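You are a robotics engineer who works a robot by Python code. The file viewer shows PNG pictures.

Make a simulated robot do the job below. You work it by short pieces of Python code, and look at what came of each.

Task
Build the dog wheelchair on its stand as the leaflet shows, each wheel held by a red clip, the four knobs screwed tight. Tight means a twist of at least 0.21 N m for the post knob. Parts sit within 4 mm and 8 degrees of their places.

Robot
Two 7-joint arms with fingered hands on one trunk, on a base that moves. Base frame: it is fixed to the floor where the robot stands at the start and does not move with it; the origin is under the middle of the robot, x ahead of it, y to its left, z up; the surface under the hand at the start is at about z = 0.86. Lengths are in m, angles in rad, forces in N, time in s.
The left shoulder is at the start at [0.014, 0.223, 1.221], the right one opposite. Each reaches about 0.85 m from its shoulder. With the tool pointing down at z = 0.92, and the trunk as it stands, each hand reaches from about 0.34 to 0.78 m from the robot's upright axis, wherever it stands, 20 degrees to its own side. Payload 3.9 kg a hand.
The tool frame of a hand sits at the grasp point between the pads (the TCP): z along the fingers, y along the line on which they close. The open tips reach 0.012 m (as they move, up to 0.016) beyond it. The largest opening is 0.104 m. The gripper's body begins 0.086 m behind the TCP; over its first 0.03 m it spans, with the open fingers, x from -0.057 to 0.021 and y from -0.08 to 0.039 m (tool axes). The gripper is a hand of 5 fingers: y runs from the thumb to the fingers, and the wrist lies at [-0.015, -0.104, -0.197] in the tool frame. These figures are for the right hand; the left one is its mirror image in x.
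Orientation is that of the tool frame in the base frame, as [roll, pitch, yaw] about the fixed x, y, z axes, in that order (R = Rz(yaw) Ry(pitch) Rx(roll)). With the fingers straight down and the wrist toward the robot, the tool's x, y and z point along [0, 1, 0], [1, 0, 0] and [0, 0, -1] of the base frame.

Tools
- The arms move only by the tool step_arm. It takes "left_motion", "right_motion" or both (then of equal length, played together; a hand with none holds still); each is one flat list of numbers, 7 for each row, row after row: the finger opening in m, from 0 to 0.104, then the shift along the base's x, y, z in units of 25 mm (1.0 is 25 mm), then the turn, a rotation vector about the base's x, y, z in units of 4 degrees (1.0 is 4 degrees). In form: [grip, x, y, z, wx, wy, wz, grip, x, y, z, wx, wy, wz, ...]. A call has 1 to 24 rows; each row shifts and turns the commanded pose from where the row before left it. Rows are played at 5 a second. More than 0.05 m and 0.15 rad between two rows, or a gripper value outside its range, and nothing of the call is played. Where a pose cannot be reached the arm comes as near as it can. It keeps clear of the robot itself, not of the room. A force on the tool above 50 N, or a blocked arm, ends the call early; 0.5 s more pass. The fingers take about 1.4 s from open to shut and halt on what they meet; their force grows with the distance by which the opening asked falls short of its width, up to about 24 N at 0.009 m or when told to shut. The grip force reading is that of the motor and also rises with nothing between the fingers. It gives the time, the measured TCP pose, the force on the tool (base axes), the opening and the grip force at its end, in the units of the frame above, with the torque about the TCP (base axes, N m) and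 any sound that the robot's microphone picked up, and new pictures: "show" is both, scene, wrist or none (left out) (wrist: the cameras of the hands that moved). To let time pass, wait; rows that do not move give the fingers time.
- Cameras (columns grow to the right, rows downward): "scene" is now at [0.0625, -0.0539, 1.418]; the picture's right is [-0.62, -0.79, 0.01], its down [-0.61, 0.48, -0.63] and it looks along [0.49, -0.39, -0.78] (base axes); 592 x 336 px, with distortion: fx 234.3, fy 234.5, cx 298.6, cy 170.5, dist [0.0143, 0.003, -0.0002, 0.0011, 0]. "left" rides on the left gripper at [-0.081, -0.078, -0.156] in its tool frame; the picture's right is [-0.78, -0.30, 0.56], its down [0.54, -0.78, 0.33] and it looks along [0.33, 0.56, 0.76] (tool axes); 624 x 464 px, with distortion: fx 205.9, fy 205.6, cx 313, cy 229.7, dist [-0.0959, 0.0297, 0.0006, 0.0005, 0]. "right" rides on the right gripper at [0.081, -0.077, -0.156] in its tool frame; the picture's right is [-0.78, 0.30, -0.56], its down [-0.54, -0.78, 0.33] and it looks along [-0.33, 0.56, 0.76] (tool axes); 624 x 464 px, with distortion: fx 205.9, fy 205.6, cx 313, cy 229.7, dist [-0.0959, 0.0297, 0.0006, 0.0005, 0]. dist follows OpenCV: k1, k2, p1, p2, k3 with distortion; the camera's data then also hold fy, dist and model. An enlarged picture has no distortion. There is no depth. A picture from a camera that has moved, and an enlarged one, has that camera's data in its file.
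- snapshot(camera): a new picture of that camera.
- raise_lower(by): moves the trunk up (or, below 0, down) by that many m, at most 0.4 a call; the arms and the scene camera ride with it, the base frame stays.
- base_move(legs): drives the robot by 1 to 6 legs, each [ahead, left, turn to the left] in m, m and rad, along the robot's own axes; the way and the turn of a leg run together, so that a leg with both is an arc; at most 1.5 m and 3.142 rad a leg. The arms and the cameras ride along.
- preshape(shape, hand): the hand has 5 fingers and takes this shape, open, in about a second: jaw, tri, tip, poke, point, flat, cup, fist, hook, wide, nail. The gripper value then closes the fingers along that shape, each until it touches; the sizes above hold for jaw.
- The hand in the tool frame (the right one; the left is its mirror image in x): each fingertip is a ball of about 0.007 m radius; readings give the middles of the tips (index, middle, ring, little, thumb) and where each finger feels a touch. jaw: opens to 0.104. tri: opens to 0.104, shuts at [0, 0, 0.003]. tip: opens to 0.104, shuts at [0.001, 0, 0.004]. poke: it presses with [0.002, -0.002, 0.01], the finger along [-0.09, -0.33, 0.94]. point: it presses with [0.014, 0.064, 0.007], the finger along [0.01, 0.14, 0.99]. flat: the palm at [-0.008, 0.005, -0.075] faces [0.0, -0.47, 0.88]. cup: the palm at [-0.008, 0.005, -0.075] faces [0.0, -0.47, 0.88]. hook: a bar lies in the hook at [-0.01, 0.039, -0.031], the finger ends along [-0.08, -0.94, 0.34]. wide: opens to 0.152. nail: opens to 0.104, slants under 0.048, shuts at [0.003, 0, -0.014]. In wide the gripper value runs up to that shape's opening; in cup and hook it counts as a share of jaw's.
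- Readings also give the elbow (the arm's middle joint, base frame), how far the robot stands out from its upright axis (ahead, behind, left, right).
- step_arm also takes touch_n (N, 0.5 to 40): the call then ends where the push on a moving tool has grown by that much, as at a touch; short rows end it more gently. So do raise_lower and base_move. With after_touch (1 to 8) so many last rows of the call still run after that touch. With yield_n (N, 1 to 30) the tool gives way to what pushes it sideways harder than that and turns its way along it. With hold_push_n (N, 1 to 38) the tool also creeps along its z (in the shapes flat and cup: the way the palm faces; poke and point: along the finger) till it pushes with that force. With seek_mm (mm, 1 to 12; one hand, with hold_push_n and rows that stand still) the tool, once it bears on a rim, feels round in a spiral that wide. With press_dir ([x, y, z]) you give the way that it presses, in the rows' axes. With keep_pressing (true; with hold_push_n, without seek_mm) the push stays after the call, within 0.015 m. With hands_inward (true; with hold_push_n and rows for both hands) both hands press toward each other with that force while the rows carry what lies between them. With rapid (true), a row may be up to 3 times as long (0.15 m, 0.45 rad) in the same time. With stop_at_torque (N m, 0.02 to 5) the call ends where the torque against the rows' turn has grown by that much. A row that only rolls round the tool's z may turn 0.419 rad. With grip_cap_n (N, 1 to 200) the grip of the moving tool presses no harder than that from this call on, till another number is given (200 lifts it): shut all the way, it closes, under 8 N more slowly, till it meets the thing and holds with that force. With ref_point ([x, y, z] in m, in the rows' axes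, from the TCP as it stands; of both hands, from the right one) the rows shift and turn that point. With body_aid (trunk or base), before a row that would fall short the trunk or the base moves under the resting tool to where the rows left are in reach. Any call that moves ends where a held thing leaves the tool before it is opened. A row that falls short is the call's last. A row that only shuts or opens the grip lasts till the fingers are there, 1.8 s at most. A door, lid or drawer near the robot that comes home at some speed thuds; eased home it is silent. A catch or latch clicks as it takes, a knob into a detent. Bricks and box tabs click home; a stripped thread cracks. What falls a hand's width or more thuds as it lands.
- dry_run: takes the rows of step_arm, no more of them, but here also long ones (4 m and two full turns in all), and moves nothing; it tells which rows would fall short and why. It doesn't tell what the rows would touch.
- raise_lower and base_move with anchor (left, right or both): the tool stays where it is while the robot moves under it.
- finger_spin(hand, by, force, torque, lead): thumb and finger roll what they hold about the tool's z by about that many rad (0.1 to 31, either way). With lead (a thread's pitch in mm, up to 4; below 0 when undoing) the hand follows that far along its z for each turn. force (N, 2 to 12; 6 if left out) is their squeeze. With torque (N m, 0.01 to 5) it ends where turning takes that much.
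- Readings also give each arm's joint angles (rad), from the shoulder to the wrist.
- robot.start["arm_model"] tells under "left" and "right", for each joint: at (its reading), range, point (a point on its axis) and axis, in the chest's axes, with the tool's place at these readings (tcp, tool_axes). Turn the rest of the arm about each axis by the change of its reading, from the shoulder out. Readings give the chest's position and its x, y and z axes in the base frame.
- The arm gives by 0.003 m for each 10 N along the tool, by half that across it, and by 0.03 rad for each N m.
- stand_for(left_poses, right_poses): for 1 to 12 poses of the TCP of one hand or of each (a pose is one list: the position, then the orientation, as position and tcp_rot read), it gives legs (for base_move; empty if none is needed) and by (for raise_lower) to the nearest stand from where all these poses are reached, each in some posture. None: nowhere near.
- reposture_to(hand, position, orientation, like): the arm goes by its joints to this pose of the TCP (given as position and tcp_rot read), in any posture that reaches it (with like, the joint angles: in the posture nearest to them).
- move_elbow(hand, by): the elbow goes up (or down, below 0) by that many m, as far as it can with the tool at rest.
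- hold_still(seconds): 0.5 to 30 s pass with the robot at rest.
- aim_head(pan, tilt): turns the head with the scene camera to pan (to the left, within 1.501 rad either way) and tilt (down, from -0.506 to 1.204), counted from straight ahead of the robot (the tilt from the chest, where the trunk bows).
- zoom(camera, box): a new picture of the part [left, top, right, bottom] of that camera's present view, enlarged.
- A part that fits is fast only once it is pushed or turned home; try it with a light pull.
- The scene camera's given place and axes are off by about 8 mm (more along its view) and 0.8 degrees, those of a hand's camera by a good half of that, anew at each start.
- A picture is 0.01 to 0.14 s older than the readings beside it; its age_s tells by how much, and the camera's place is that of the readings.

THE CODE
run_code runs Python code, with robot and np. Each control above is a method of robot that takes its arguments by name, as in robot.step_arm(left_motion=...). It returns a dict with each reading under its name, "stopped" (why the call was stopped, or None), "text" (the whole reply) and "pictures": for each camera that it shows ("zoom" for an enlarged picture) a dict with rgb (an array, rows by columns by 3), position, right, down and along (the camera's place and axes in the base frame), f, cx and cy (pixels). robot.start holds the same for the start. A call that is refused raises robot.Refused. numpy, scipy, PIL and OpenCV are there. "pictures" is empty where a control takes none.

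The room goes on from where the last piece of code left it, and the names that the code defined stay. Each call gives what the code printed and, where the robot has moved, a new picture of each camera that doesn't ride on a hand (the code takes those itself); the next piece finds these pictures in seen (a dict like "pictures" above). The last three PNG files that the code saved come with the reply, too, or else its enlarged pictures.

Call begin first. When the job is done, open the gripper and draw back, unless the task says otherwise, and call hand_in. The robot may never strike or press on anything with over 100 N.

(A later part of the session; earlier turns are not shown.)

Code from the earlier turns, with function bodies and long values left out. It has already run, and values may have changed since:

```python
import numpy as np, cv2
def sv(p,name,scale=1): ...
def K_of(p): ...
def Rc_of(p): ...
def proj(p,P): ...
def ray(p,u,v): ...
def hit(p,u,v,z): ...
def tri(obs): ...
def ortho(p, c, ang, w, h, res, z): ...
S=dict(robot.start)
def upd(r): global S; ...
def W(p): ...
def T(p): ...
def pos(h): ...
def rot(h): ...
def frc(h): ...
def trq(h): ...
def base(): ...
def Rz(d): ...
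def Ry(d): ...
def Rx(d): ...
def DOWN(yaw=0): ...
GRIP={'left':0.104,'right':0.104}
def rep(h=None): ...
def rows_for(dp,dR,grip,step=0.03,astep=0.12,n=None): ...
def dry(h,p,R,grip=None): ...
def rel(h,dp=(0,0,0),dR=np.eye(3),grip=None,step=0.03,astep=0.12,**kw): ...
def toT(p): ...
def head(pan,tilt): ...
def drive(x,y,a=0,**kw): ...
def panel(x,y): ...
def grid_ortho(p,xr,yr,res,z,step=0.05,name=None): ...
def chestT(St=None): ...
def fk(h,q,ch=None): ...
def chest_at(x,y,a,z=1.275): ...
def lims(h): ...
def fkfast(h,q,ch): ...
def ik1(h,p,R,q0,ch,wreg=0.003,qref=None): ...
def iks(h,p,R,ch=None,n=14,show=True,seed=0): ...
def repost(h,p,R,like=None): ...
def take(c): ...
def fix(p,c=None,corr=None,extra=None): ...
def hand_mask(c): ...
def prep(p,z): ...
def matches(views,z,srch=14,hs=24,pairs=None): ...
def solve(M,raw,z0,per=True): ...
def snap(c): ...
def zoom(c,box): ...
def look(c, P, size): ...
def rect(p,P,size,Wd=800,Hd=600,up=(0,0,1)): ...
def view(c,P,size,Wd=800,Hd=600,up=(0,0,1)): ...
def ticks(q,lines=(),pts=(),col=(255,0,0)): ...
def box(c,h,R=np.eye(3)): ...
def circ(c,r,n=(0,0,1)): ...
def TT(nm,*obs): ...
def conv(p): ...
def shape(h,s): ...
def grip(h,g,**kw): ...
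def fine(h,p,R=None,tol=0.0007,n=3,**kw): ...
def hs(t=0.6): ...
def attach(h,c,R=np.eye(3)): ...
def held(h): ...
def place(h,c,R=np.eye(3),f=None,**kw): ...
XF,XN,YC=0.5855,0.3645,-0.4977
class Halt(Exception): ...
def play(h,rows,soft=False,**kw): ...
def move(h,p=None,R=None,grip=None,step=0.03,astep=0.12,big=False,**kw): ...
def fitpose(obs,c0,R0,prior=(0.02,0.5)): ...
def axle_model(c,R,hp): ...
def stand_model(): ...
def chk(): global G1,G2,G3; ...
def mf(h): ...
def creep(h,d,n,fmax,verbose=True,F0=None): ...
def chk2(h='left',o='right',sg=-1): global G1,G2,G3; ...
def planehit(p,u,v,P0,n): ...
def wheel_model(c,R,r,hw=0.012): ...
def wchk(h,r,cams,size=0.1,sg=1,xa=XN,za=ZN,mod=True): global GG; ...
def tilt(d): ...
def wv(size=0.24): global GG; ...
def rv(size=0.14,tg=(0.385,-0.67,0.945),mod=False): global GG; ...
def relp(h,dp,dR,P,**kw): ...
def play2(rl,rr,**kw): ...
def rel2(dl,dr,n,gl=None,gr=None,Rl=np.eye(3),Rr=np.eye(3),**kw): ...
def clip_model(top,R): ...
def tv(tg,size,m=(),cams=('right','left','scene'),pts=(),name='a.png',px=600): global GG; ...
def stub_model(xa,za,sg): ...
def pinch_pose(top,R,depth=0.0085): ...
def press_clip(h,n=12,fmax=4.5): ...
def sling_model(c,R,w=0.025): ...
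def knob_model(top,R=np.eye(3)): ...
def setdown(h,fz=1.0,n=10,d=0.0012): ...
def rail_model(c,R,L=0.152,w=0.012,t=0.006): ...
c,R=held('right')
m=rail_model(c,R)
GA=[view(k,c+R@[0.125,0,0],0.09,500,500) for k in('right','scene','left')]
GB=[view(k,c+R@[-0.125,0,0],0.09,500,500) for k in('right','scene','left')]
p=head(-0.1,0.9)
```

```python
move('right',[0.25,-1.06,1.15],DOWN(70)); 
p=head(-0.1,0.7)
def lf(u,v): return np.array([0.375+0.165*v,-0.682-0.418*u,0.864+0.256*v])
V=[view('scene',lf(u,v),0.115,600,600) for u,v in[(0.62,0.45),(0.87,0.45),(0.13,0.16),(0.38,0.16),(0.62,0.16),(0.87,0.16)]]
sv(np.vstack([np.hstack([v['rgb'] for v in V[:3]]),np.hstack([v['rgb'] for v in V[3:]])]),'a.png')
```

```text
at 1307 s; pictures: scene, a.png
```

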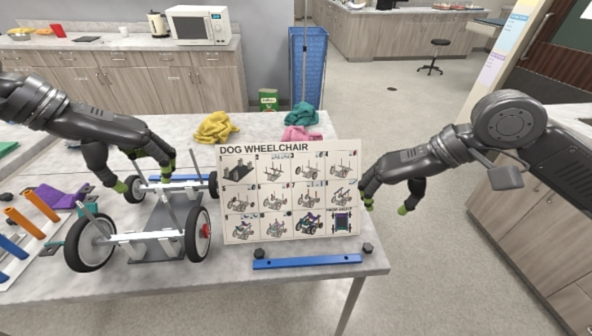

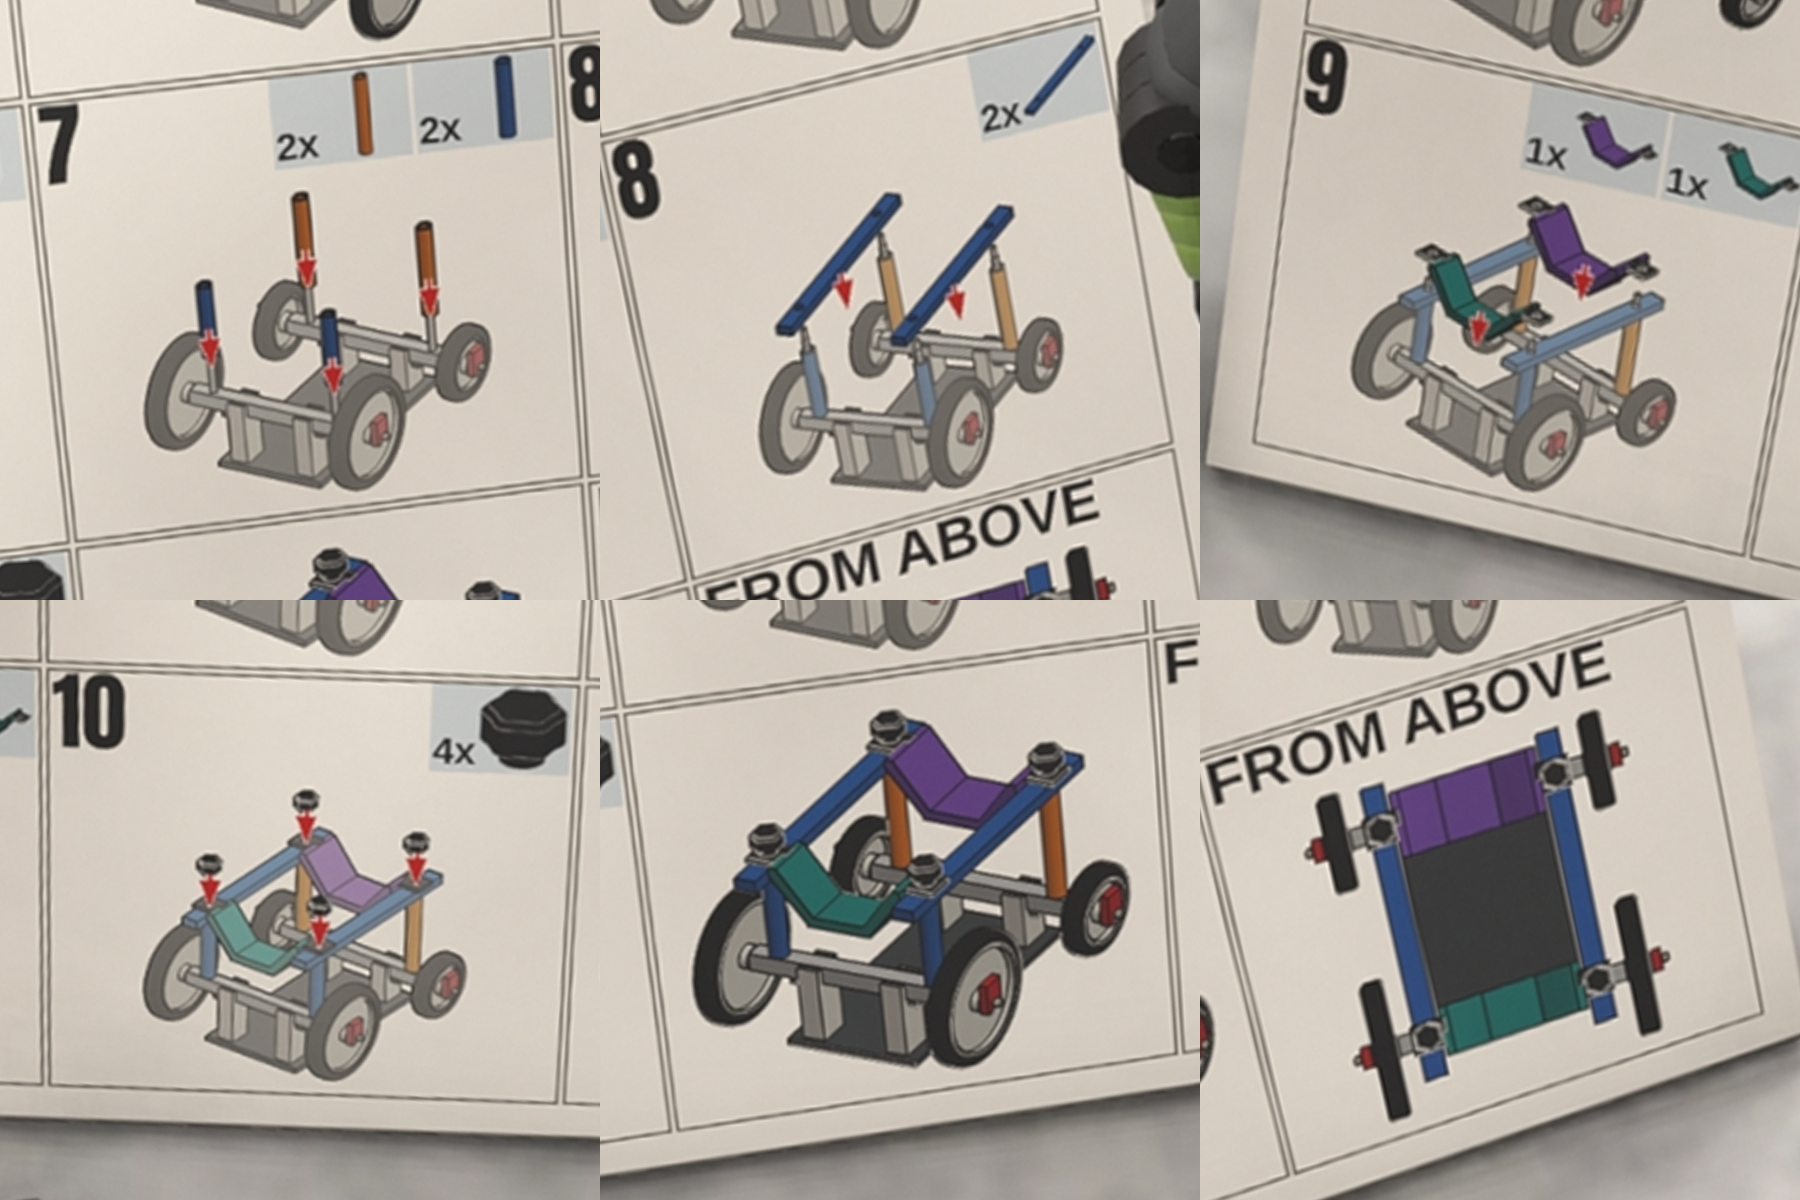

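```python
move('right',[0.28,-0.97,1.21],DOWN(80))
drive(-0.11,-0.12,0)
shape('left','tip')
move('left',[0.33,0.0,1.05],DOWN(-40),grip=0.044); hs(0.5)
p=head(0.1,0.95)
cC=np.array([0.3046,-0.0727,0.893]); RC=Rz(-22)
tv(cC-[0,0,0.015],0.08,clip_model(cC,RC),cams=('left','right','scene'))
grid_ortho(view('scene',[0.45,-0.08,0.87],0.65,1100,1100),(0.25,0.75),(-0.35,0.18),0.0005,0.865,0.05,'b.png'); rep()
```

```text
base [-0.102 -0.12  -0.016] None
left p [3.3100e-01 2.0000e-04 1.0506e+00] y [ 0.764 -0.646  0.002] z [-0.    -0.003 -1.   ] F [ 0.4 -0.6 -0.4] M [-0.02 -0.02  0.  ] gap 0.0441 gf 0.1 el [0.11 0.31 1.12]
right p [ 0.2924 -0.2463  1.2101] y [ 0.187  0.982 -0.002] z [-0.004 -0.001 -1.   ] F [-1.1  0.1 -0.1] M [-0.01 -0.04 -0.01] gap 0.0429 gf 0.1 el [ 0.15 -0.56  1.23]
at 1319 s; pictures: scene, a.png, b.png
```

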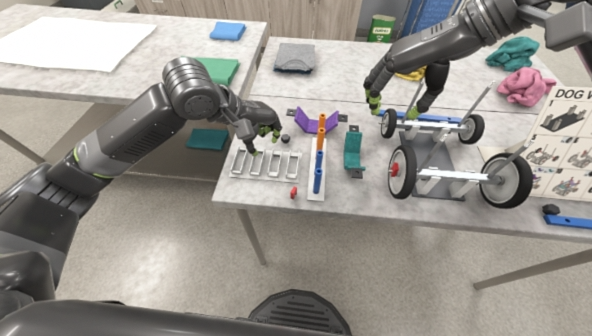

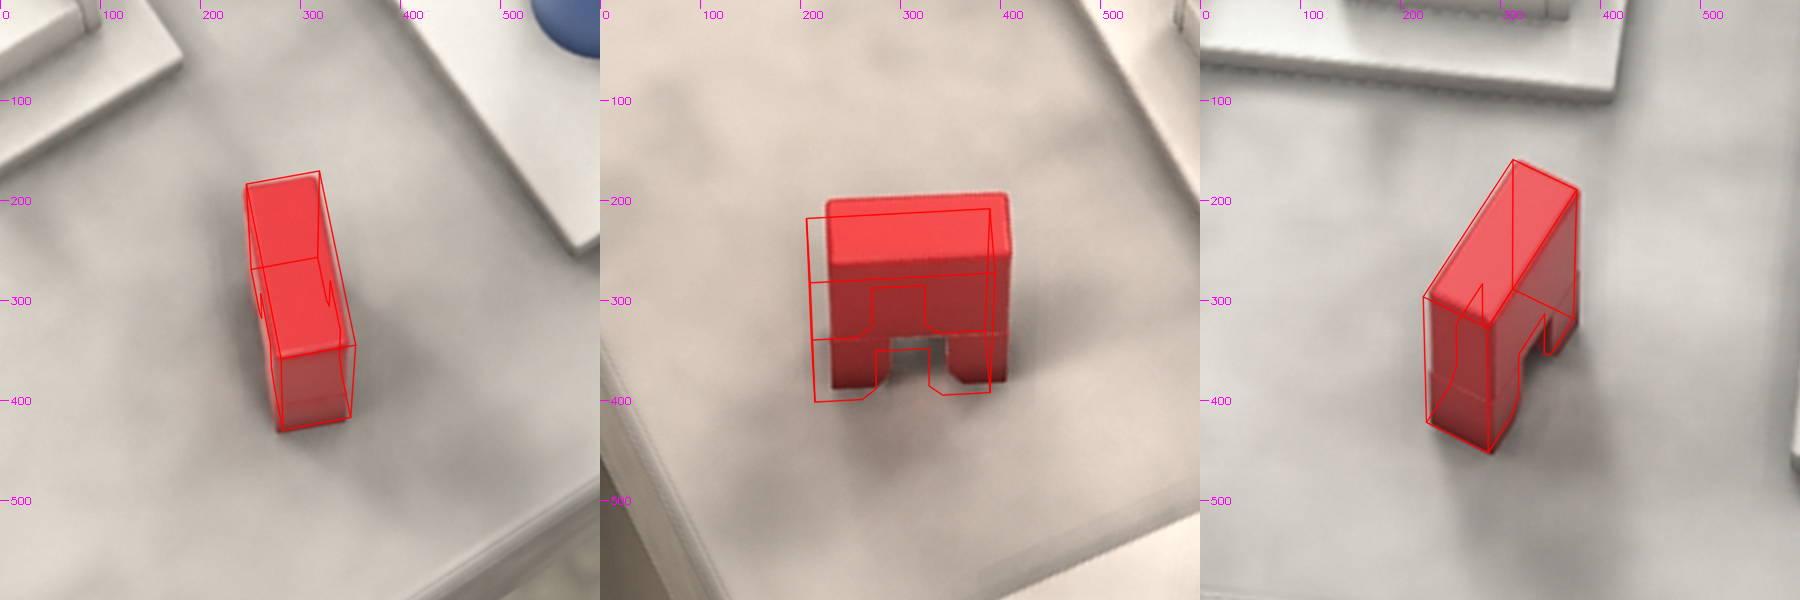

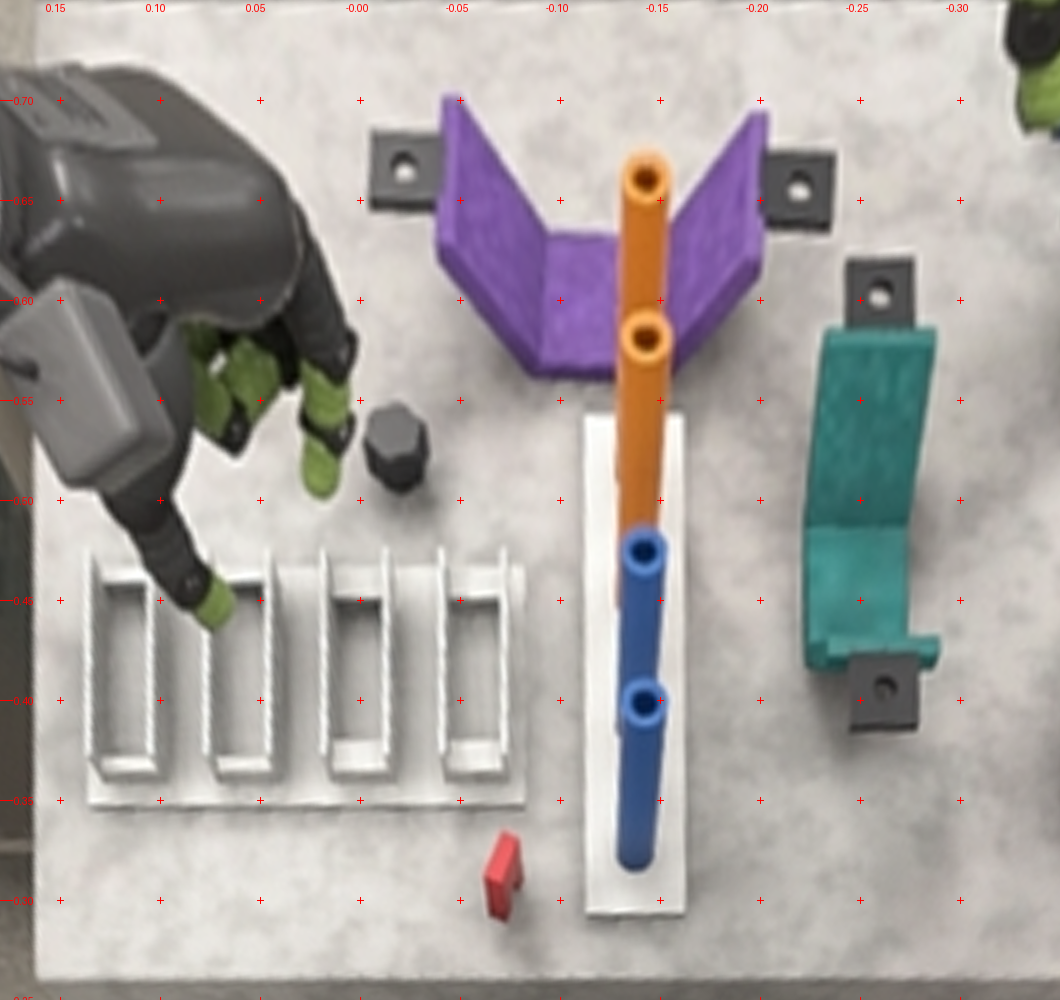

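```python
RGC=RC@Rx(-26)@DOWN(0)
cC=np.array([0.3046,-0.0724,0.893]); pC=pinch_pose(cC,RGC)
move('left',pC+[0,0,0.07],RGC,grip=0.042)
move('left',pC+[0,0,0.025],RGC,step=0.015); rep('left')
fine('left',pC,RGC,step=0.008); hs(0.6)
tips=[pos('left')+rot('left')@np.array(S['left_fingertips'][i]) for i in range(5)]; print(np.round(tips,4))
tv(cC-[0,0,0.012],0.09,clip_model(cC,RC),cams=('left','right','scene'),pts=tips); rep('left'); print(S['left_joint angles'])
```

```text
left p [ 0.3055 -0.0732  0.9117] y [ 0.927 -0.376 -0.001] z [-0.168 -0.41  -0.896] F [ 0.1 -0.2  0.1] M [ 0.01  0.04 -0.02] gap 0.0429 gf 0.0 el [0.04 0.27 1.03]
{"left joints allow a turn about the tool's z of": [3.316, -2.443]}
[[ 0.3309 -0.0816  0.8815]
 [ 0.3123 -0.0416  0.9231]
 [ 0.3155 -0.0234  0.9239]
 [ 0.3199 -0.0112  0.9241]
 [ 0.277  -0.0595  0.882 ]]
left p [ 0.3051 -0.0694  0.8847] y [ 0.928 -0.373  0.003] z [-0.161 -0.407 -0.899] F [0.6 0.2 0.5] M [ 0.02  0.03 -0.01] gap 0.0429 gf 0.0 el [0.03 0.28 1.03]
{'left_mean force': [-0.14, -0.18, -0.07], 'right_mean force': [0.23, 0.5, -0.22]}
[0.396, 0.613, -0.77, 1.89, 0.78, -0.949, 0.586]
at 1324 s; pictures: scene, a.png
```

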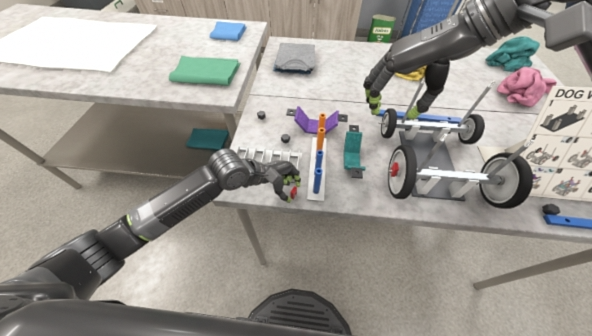

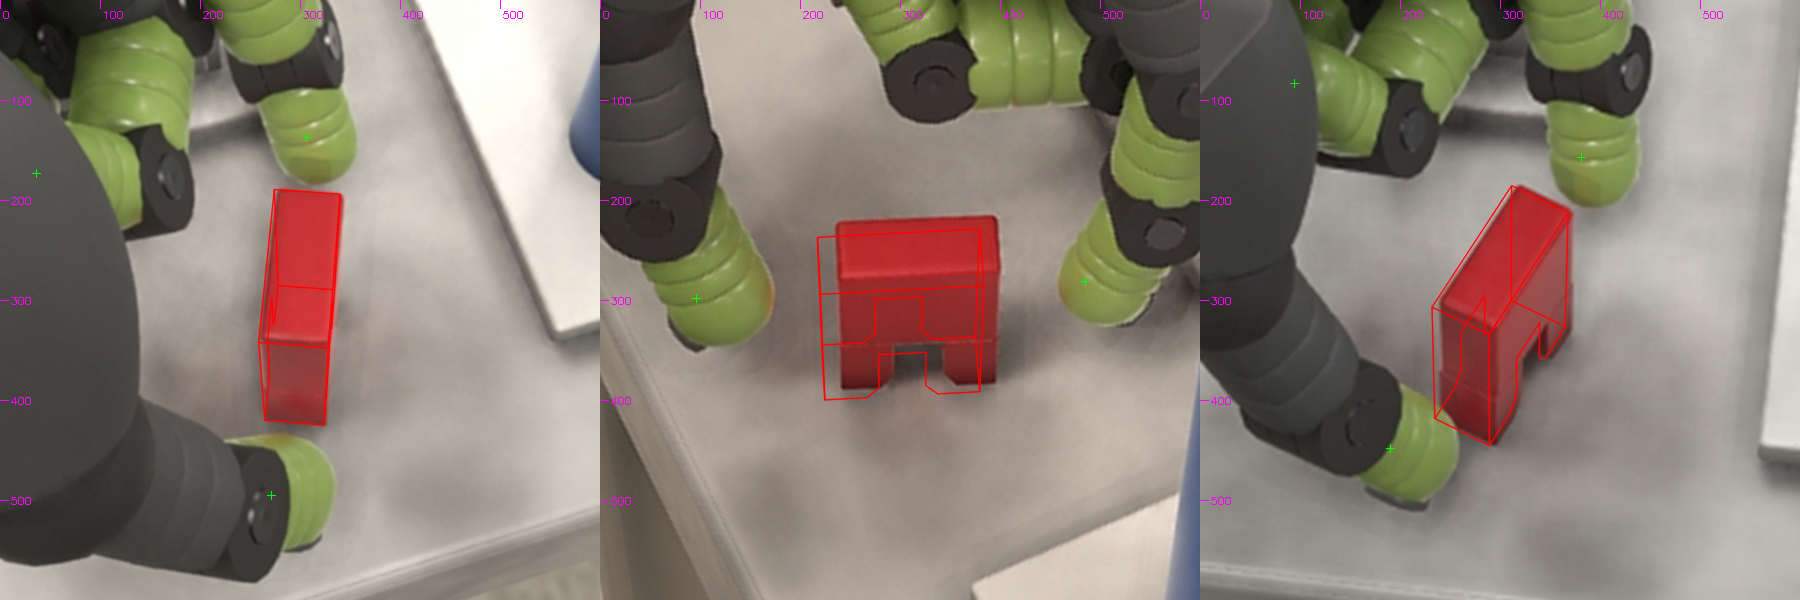

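```python
rel('left',[0,-0.0003,0.001])
grip('left',0.028); grip('left',0.010); hs(0.5); rep('left')
attach('left',cC,RC)
rel('left',[0,0,0.03],step=0.008)
place('left',[0.33,-0.04,1.03],RC)
place('left',[0.38,-0.06,1.08],np.eye(3),astep=0.08); hs(0.6)
c,R=held('left'); tv(c-[0,0,0.015],0.08,clip_model(c,R),cams=('left','right','scene')); rep()
```

```text
left p [ 0.3063 -0.0718  0.8872] y [ 0.928 -0.373  0.003] z [-0.161 -0.407 -0.899] F [-0.1 -0.1  0.5] M [-0.    0.03 -0.05] gap 0.023 gf 24.1 el [0.03 0.28 1.02]
{'left_mean force': [-0.16, 0.08, 0.67], 'left_touch': [[-0.0037, 0.0127, 0.003], None, None, None, [0.0002, -0.0115, 0.0019]], 'right_mean force': [0.36, -0.14, 0.43]}
left p [ 0.3825 -0.0584  1.0745] y [ 1.    -0.003  0.002] z [ 0.001 -0.442 -0.897] F [-0.4  1.1  0.1] M [0.02 0.01 0.  ] gap 0.0203 gf 24.2 el [0.13 0.25 1.08]
right p [ 0.2924 -0.2467  1.2101] y [ 0.187  0.982 -0.002] z [-0.004 -0.001 -1.   ] F [-0.3 -0.8  0.6] M [-0.02  0.    0.02] gap 0.0429 gf 0.0 el [ 0.15 -0.56  1.23]
{'left_mean force': [-0.33, 0.25, -0.13], 'left_touch': [[0.0002, 0.0132, 0.0034], None, None, None, [0.0011, -0.0113, 0.002]], 'right_mean force': [0.13, -0.01, -0.22]}
at 1333 s; pictures: scene, a.png
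```

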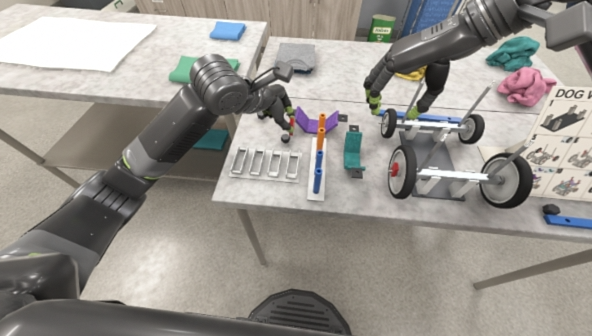

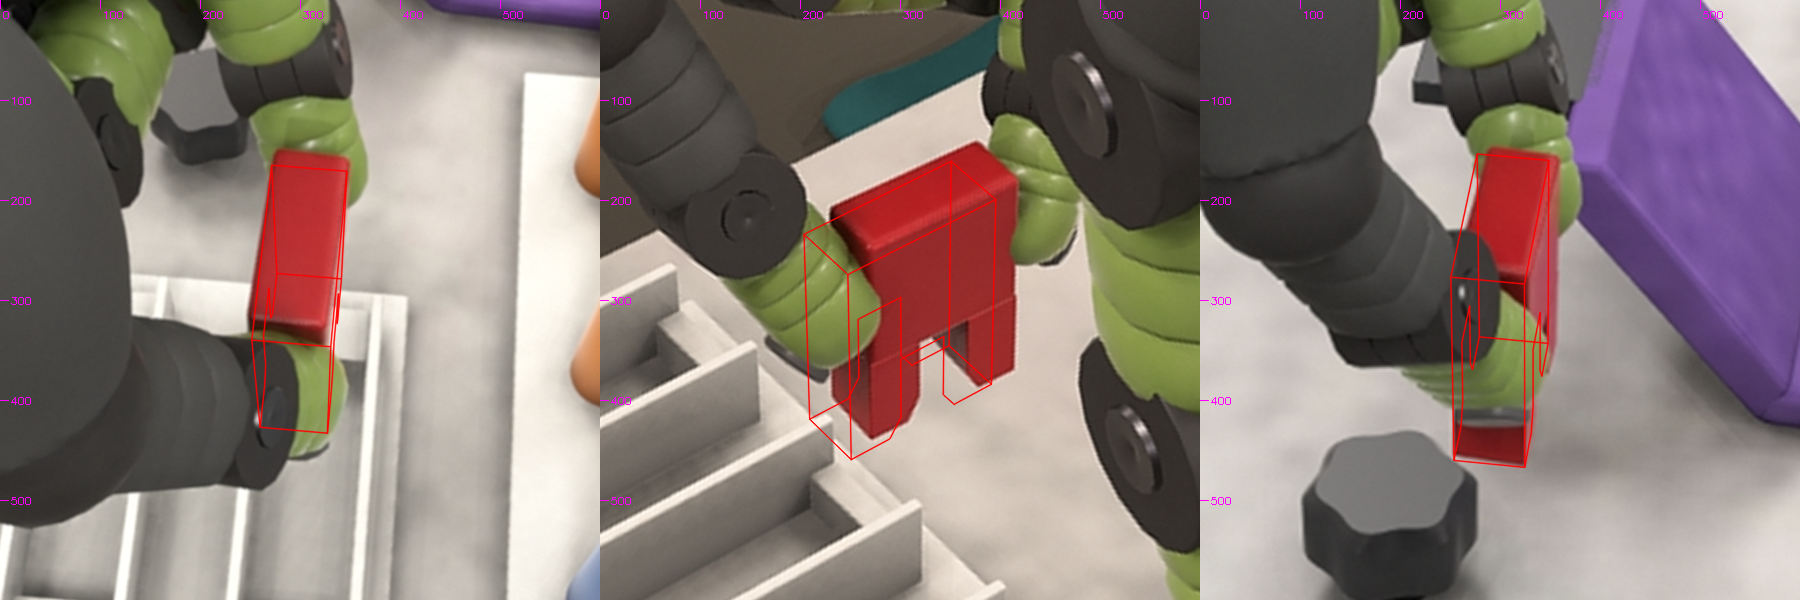

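```python
c,R=held('left'); attach('left',c+[0.002,-0.0005,0.001],R)
drive(0.0,-0.30,0)
p=head(-0.05,0.85)
place('left',[0.56,-0.30,1.03],np.eye(3)); hs(0.6)
tv([XF,YC+0.15,0.9175],0.10,stub_model(XF,0.9175,1),cams=('left','right','scene')); rep(); print(S['left_joint angles'])
```

```text
base [-0.007 -0.303 -0.006] None
left p [ 0.557  -0.3005  1.0225] y [1.    0.001 0.005] z [ 0.005 -0.439 -0.898] F [-0.1 -0.4 -0.1] M [ 0.02 -0.    0.02] gap 0.0205 gf 23.9 el [0.26 0.   1.08]
right p [ 0.3938 -0.4213  1.2104] y [ 0.174  0.985 -0.003] z [-0.003 -0.002 -1.   ] F [ 0.7  0.4 -1.2] M [-0.01 -0.03  0.  ] gap 0.0429 gf 0.1 el [ 0.26 -0.73  1.23]
{'left_mean force': [0.05, 0.01, 0.18], 'left_touch': [[-0.0003, 0.0131, 0.0028], None, None, None, [0.0001, -0.0109, 0.0016]], 'right_mean force': [0.04, 0.18, 0.18]}
[0.855, 0.295, -0.784, 1.611, 0.583, -1.271, 0.998]
at 1339 s; pictures: scene, a.png
```

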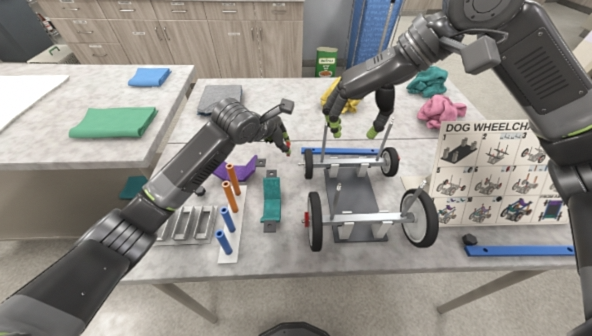

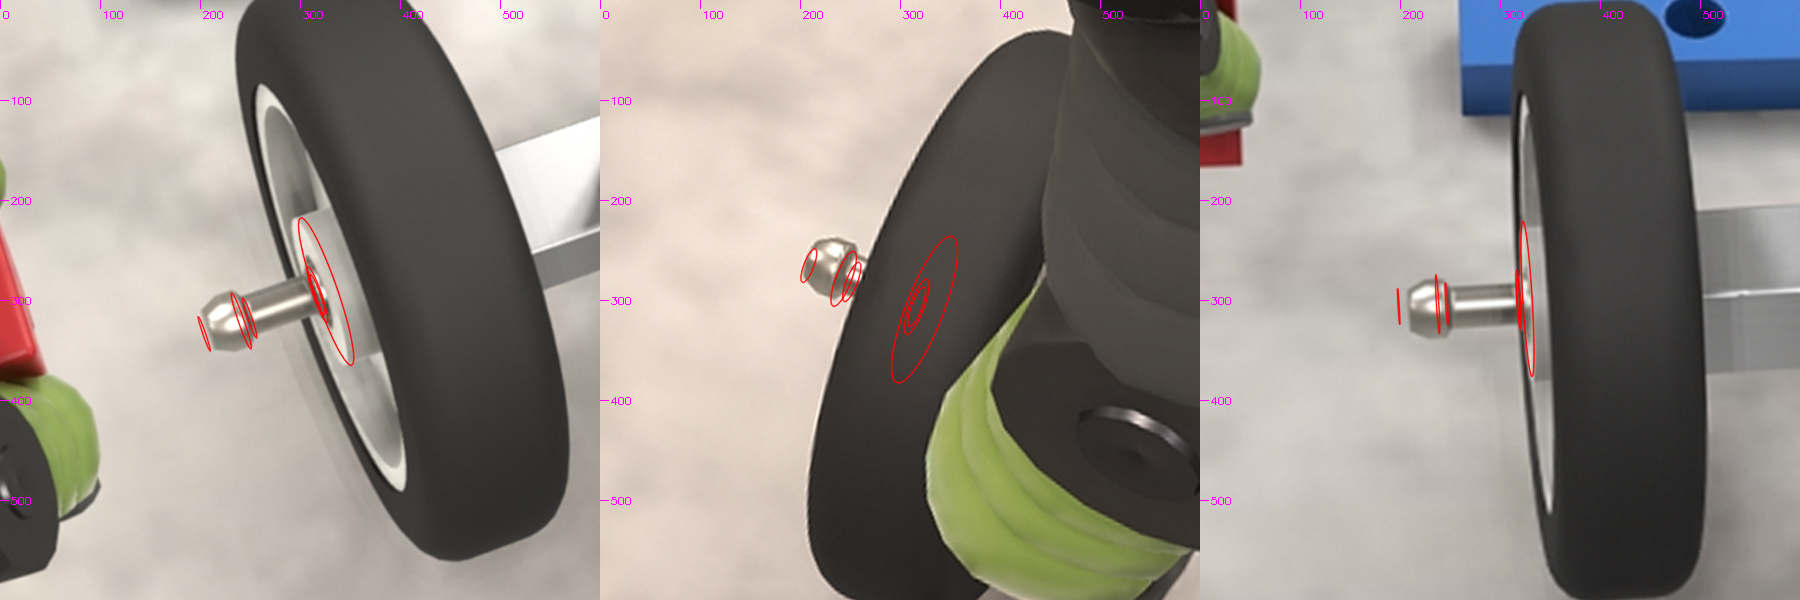

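```python
place('left',[0.5857,YC+0.165,0.99],np.eye(3),step=0.02)
place('left',[0.5857,YC+0.156,0.963],np.eye(3),f=fine,step=0.01); hs(0.6)
c,R=held('left'); print(c)
tv([XF,YC+0.154,0.935],0.085,stub_model(XF,0.9175,1)+clip_model(c,R),cams=('left','right','scene')); rep('left')
```

```text
[ 0.58662156 -0.34051948  0.96309996]
left p [ 0.586  -0.3388  0.9563] y [1.    0.004 0.007] z [ 0.008 -0.437 -0.9  ] F [-0.2 -0.1 -0.3] M [-0.    0.03  0.01] gap 0.0205 gf 24.1 el [ 0.26 -0.04  1.07]
{'left_mean force': [-0.31, -0.11, 0.0], 'left_touch': [[0.0006, 0.0131, 0.0024], None, None, None, [-0.0001, -0.0111, 0.002]], 'right_mean force': [-0.14, 0.03, -0.11]}
at 1342 s; pictures: scene, a.png
```

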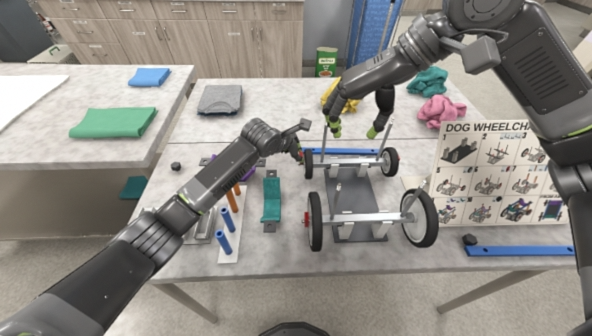

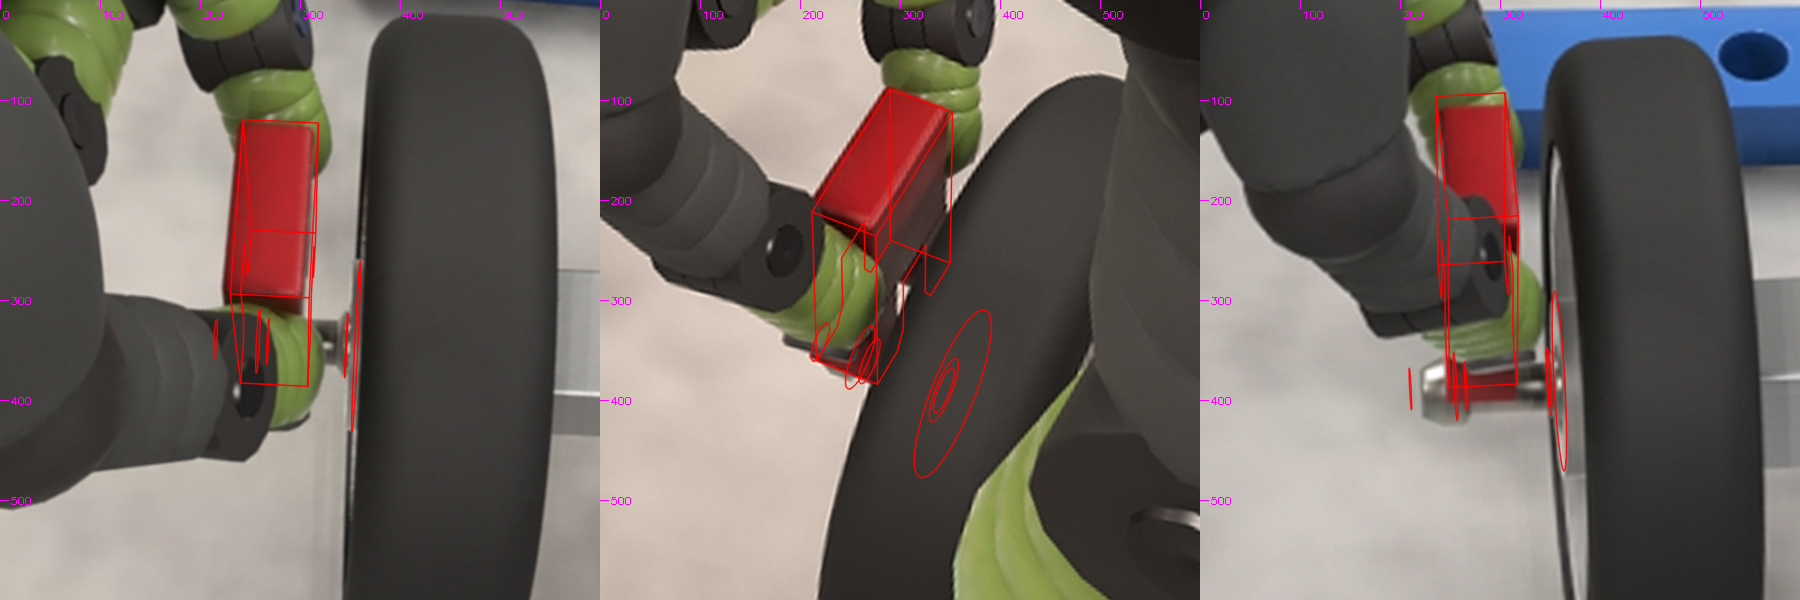

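```python
F0=mf('left').copy()
creep('left',[-0.001,-0.0036,0],1,9)
for i in range(8):
    stop=creep('left',[0,0,-0.002],1,1.3,F0=F0)
    if stop: break
c,R=held('left'); print(c)
tv([XF,YC+0.154,0.930],0.085,cams=('left','right','scene'))
```

```text
[ 0.584  -0.3418  0.954 ] [-0.1  0.2 -0.1] [0.03 0.01 0.  ] 
[ 0.5837 -0.3432  0.9537] [ 0.2 -0.4 -0. ] [0. 0. 0.] 
[ 0.5847 -0.3435  0.9528] [ 0.2 -0.1 -0.1] [-0.01 -0.01 -0.02] 
[ 0.585  -0.3423  0.9501] [-0.1  0.3 -0.5] [ 0.05 -0.01  0.  ] 
[ 0.5845 -0.3427  0.9491] [-0.1 -0.   0.3] [-0.04  0.01 -0.01] 
[ 0.5848 -0.342   0.9451] [ 0.3 -0.  -0.2] [-0.02 -0.02 -0.02] 
[ 0.5848 -0.3416  0.9441] [-0.1 -0.2  0.3] [ 0.01 -0.01  0.03] 
[ 0.5845 -0.3428  0.9417] [-0.2 -0.2 -0.1] [-0.04  0.01 -0.02] 
[ 0.5847 -0.3434  0.9409] [-0.6 -0.4 -0.3] [-0.02 -0.02 -0.02] 
[ 0.58529199 -0.34511102  0.94769996]
at 1351 s; pictures: scene, a.png
```

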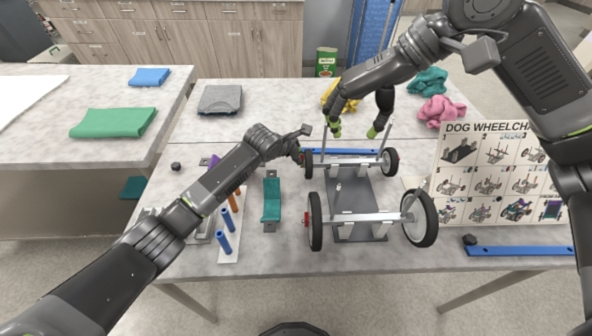

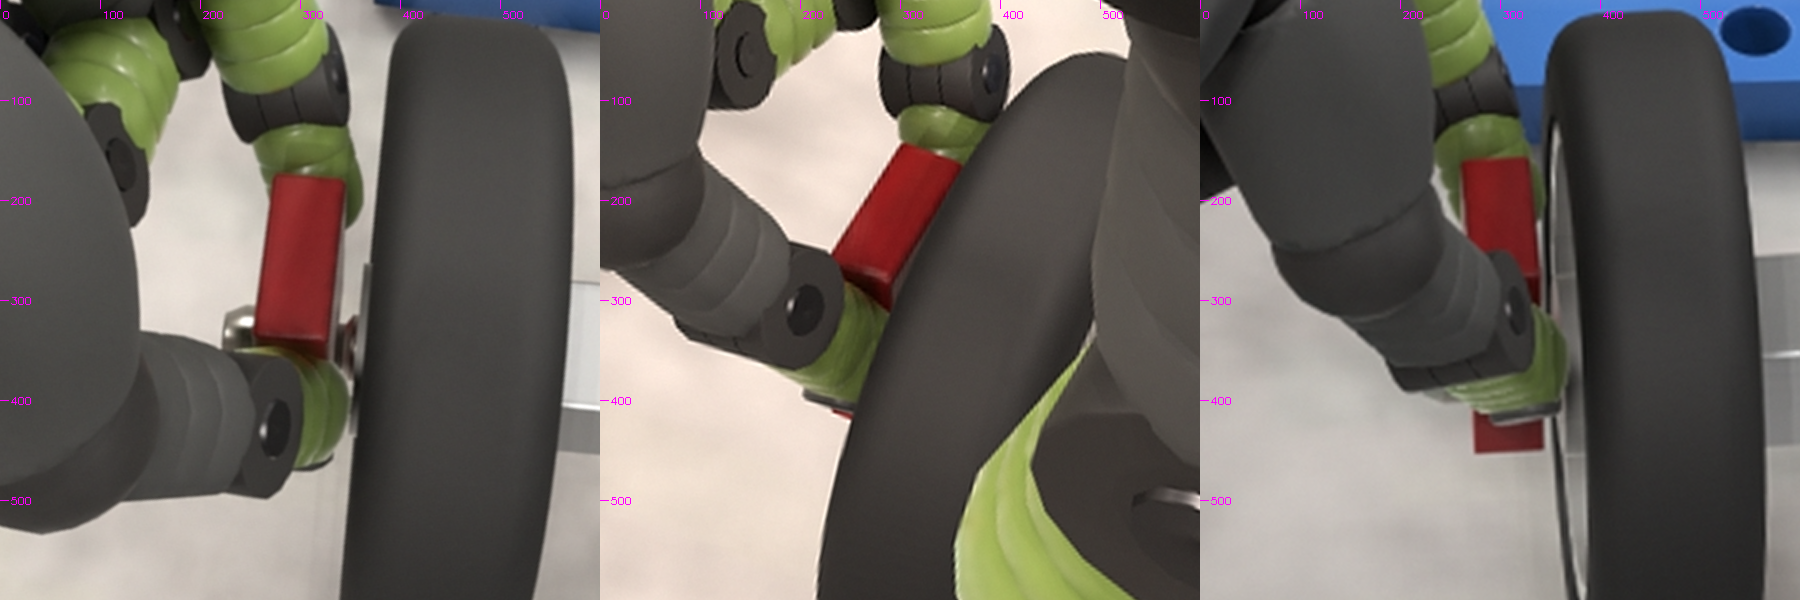

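```python
rel('left',[0,-0.0006,0])
for i in range(12):
    r=play('left',rows_for(np.array([0,0,-0.0013]),np.eye(3),GRIP['left'],n=1)+[[GRIP['left'],0,0,0,0,0,0]]*3)
    print(held('left')[0].round(4),mf('left').round(1),r.get('heard',''))
    if r.get('heard') or mf('left')[2]>4.5: break
tv([XF,YC+0.13,0.930],0.16,cams=('left','right','scene'))
```

```text
[ 0.5863 -0.3449  0.9471] [-0.1 -0.4 -0.2] 
[ 0.5849 -0.3452  0.9451] [ 0.6 -0.2 -0.1] 
[ 0.5845 -0.3445  0.943 ] [-0.3 -0.2  0.1] 
[ 0.5848 -0.3435  0.9432] [-0.1 -0.1  1. ] 
[ 0.5849 -0.344   0.9424] [-0.3 -0.3  1.9] 
[ 0.5852 -0.3438  0.9415] [-0.2  0.5  3. ] snap
at 1357 s; pictures: scene, a.png
```

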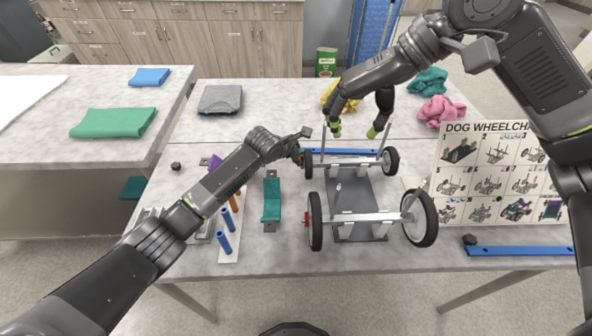

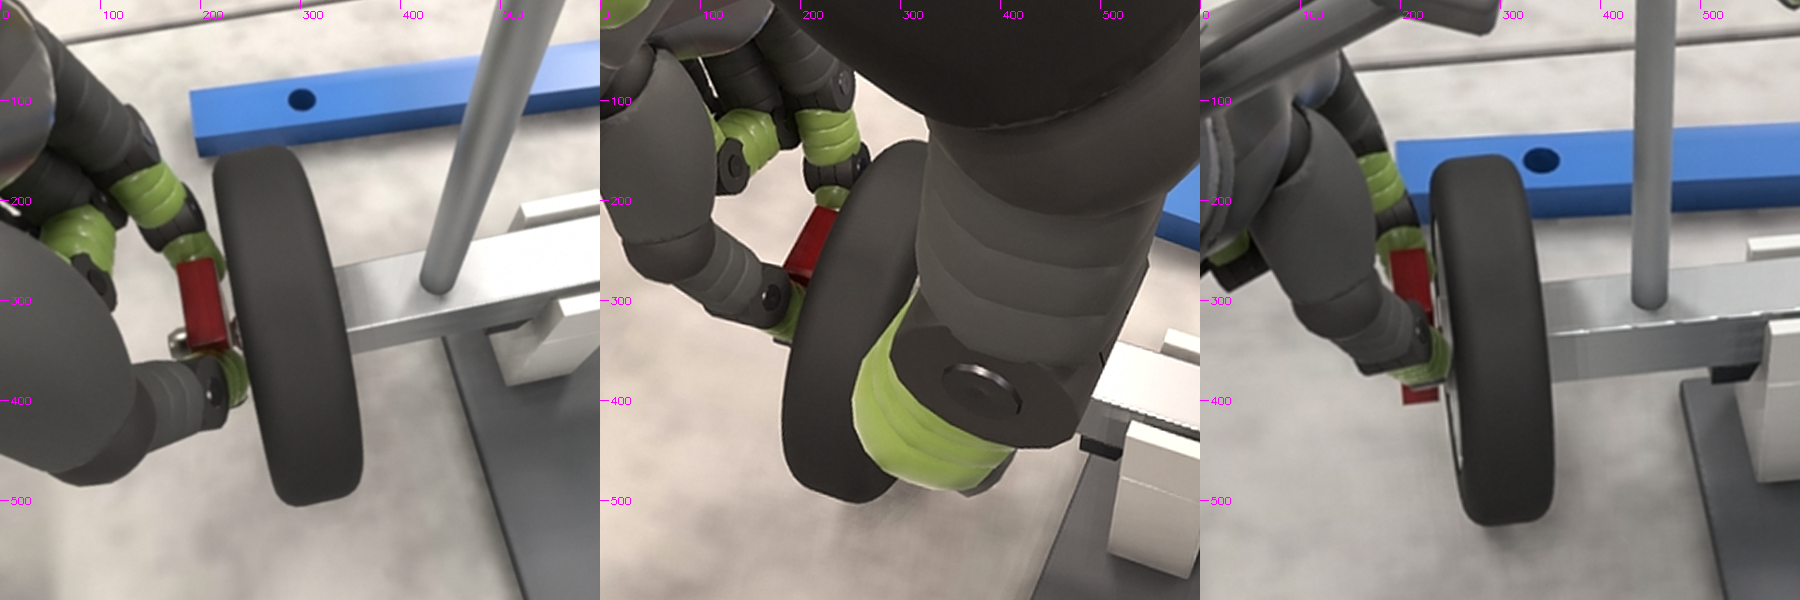

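```python
for i in range(7):
    creep('left',[0,0,0.001],1,9)
    if mf('left')[2]<-1.0: break
rel('left',[0,0,-0.001]); hs(0.6); print(mf('left'))
grip('left',0.024); grip('left',0.040); hs(0.5); print(mf('left'))
rel('left',[0,0.012,0.006],step=0.007)
rel('left',[0,0.02,0.04],step=0.015)
move('left',[0.58,-0.24,1.05],Rx(-10)@DOWN(-30)); hs(0.5)
tv([XF,YC+0.11,0.930],0.16,axle_model([XF,YC,0.9175],np.eye(3),0.174),cams=('left','right','scene'))
```

```text
[ 0.5846 -0.3422  0.9352] [ 0.2 -0.5  2.6] [-0.02 -0.01  0.02] 
[ 0.5843 -0.3427  0.9363] [-0.2 -0.9  2.7] [ 0.   -0.03  0.  ] 
[ 0.5845 -0.3423  0.9363] [ 0.2 -0.8  2. ] [-0.01  0.01  0.05] 
[ 0.5846 -0.3424  0.9365] [ 0.3 -0.7 -0.2] [-0.01  0.01  0.  ] 
[ 0.5833 -0.3437  0.939 ] [ 0.4 -0.9 -1.1] [ 0.01 -0.01  0.02] 
[ 0.30506538 -0.48232263 -1.44      ]
[-0.15770504 -0.34004282 -0.1       ]
at 1369 s; pictures: scene, a.png
```

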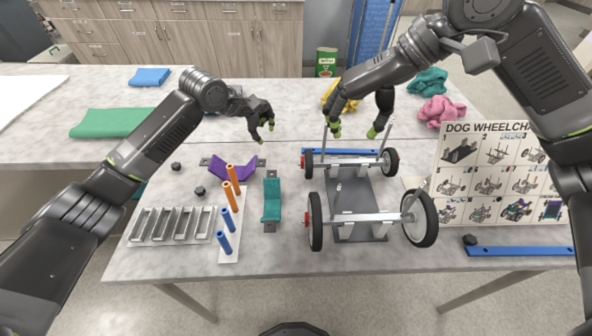

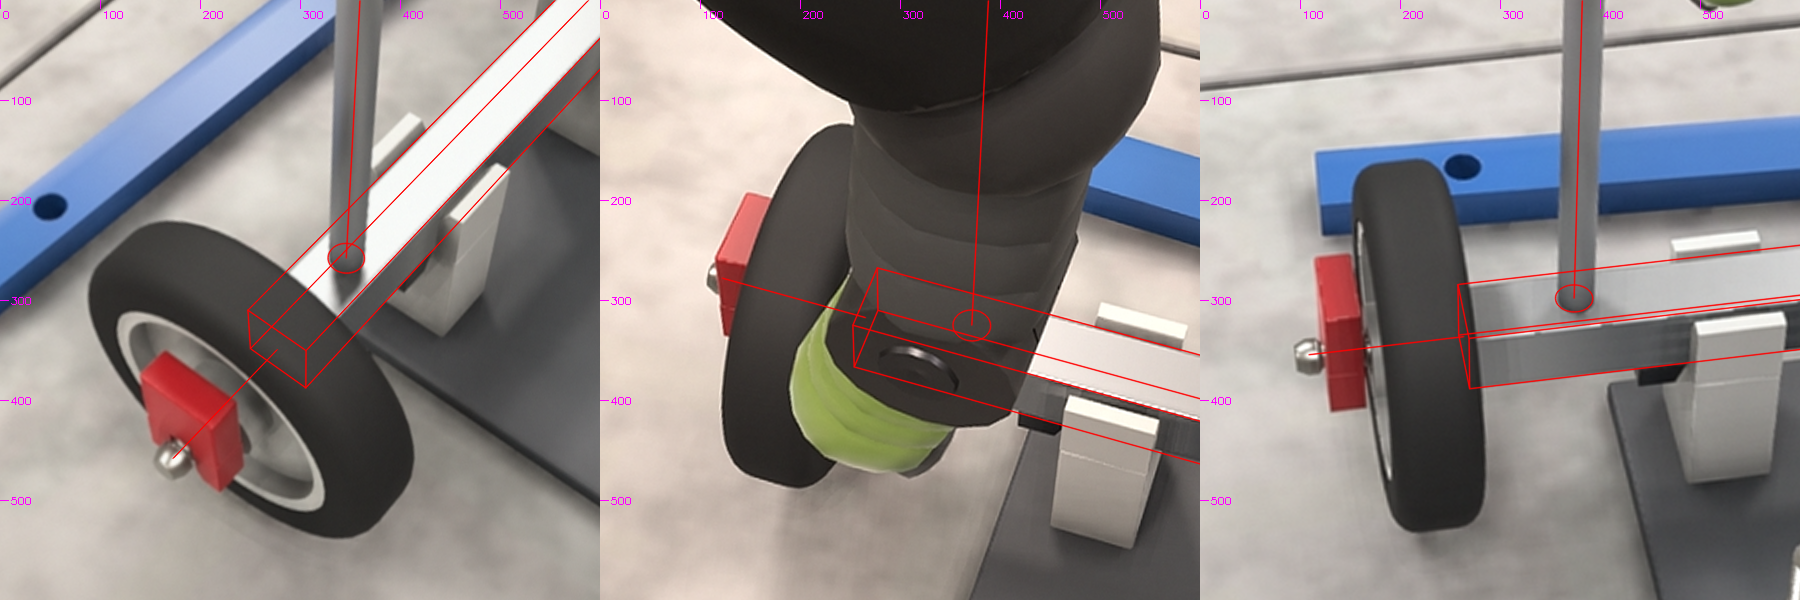

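```python
move('left',[0.46,-0.10,1.10],DOWN(-80))
shape('left','tri'); grip('left',0.04)
drive(0.01,-0.42,0)
move('left',[0.43,-0.06,1.08],DOWN(-85))
move('right',[0.47,-0.72,1.18],DOWN(75)); hs(0.6)
p=head(0.15,0.8)
SL=[np.array([0.325,-0.137,0.96]),np.array([0.385,-0.137,0.96]),np.array([0.445,-0.137,0.986]),np.array([0.505,-0.137,0.986])]
GS=[[view(k,s,0.06,400,400) for s in SL] for k in('left','scene')]
sv(np.vstack([np.hstack([ticks(g,circ(s,0.0095)) for g,s in zip(row,SL)]) for row in GS]),'a.png')
PT={'NL':np.array([0.3655,YC+0.09,1.091]),'NR':np.array([0.3655,YC-0.09,1.091]),'FL':np.array([0.586,YC+0.09,1.091]),'FR':np.array([0.586,YC-0.09,1.091])}
GP=[[view(k,s,0.06,400,400) for s in PT.values()] for k in('left','right','scene')]
sv(np.vstack([np.hstack([ticks(g,circ(s,0.004)) for g,s in zip(row,PT.values())]) for row in GP]),'b.png'); rep(); print(S['right_joint angles'])
```

```text
base [ 0.017 -0.413 -0.003] None
left p [ 0.4294 -0.0601  1.0805] y [ 0.085 -0.996 -0.001] z [-0.003  0.    -1.   ] F [ 0.   1.1 -0.7] M [-0.01 -0.03 -0.02] gap 0.0395 gf 0.1 el [0.15 0.1  1.19]
right p [ 0.4698 -0.7238  1.179 ] y [0.258 0.966 0.007] z [-0.     0.007 -1.   ] F [-0.8 -0.8  0. ] M [-0.01  0.02  0.  ] gap 0.0429 gf 0.1 el [ 0.21 -0.91  1.23]
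[1.223, 0.993, -0.712, 1.527, 1.836, -1.672, -0.759]
at 1383 s; pictures: scene, a.png, b.png
```

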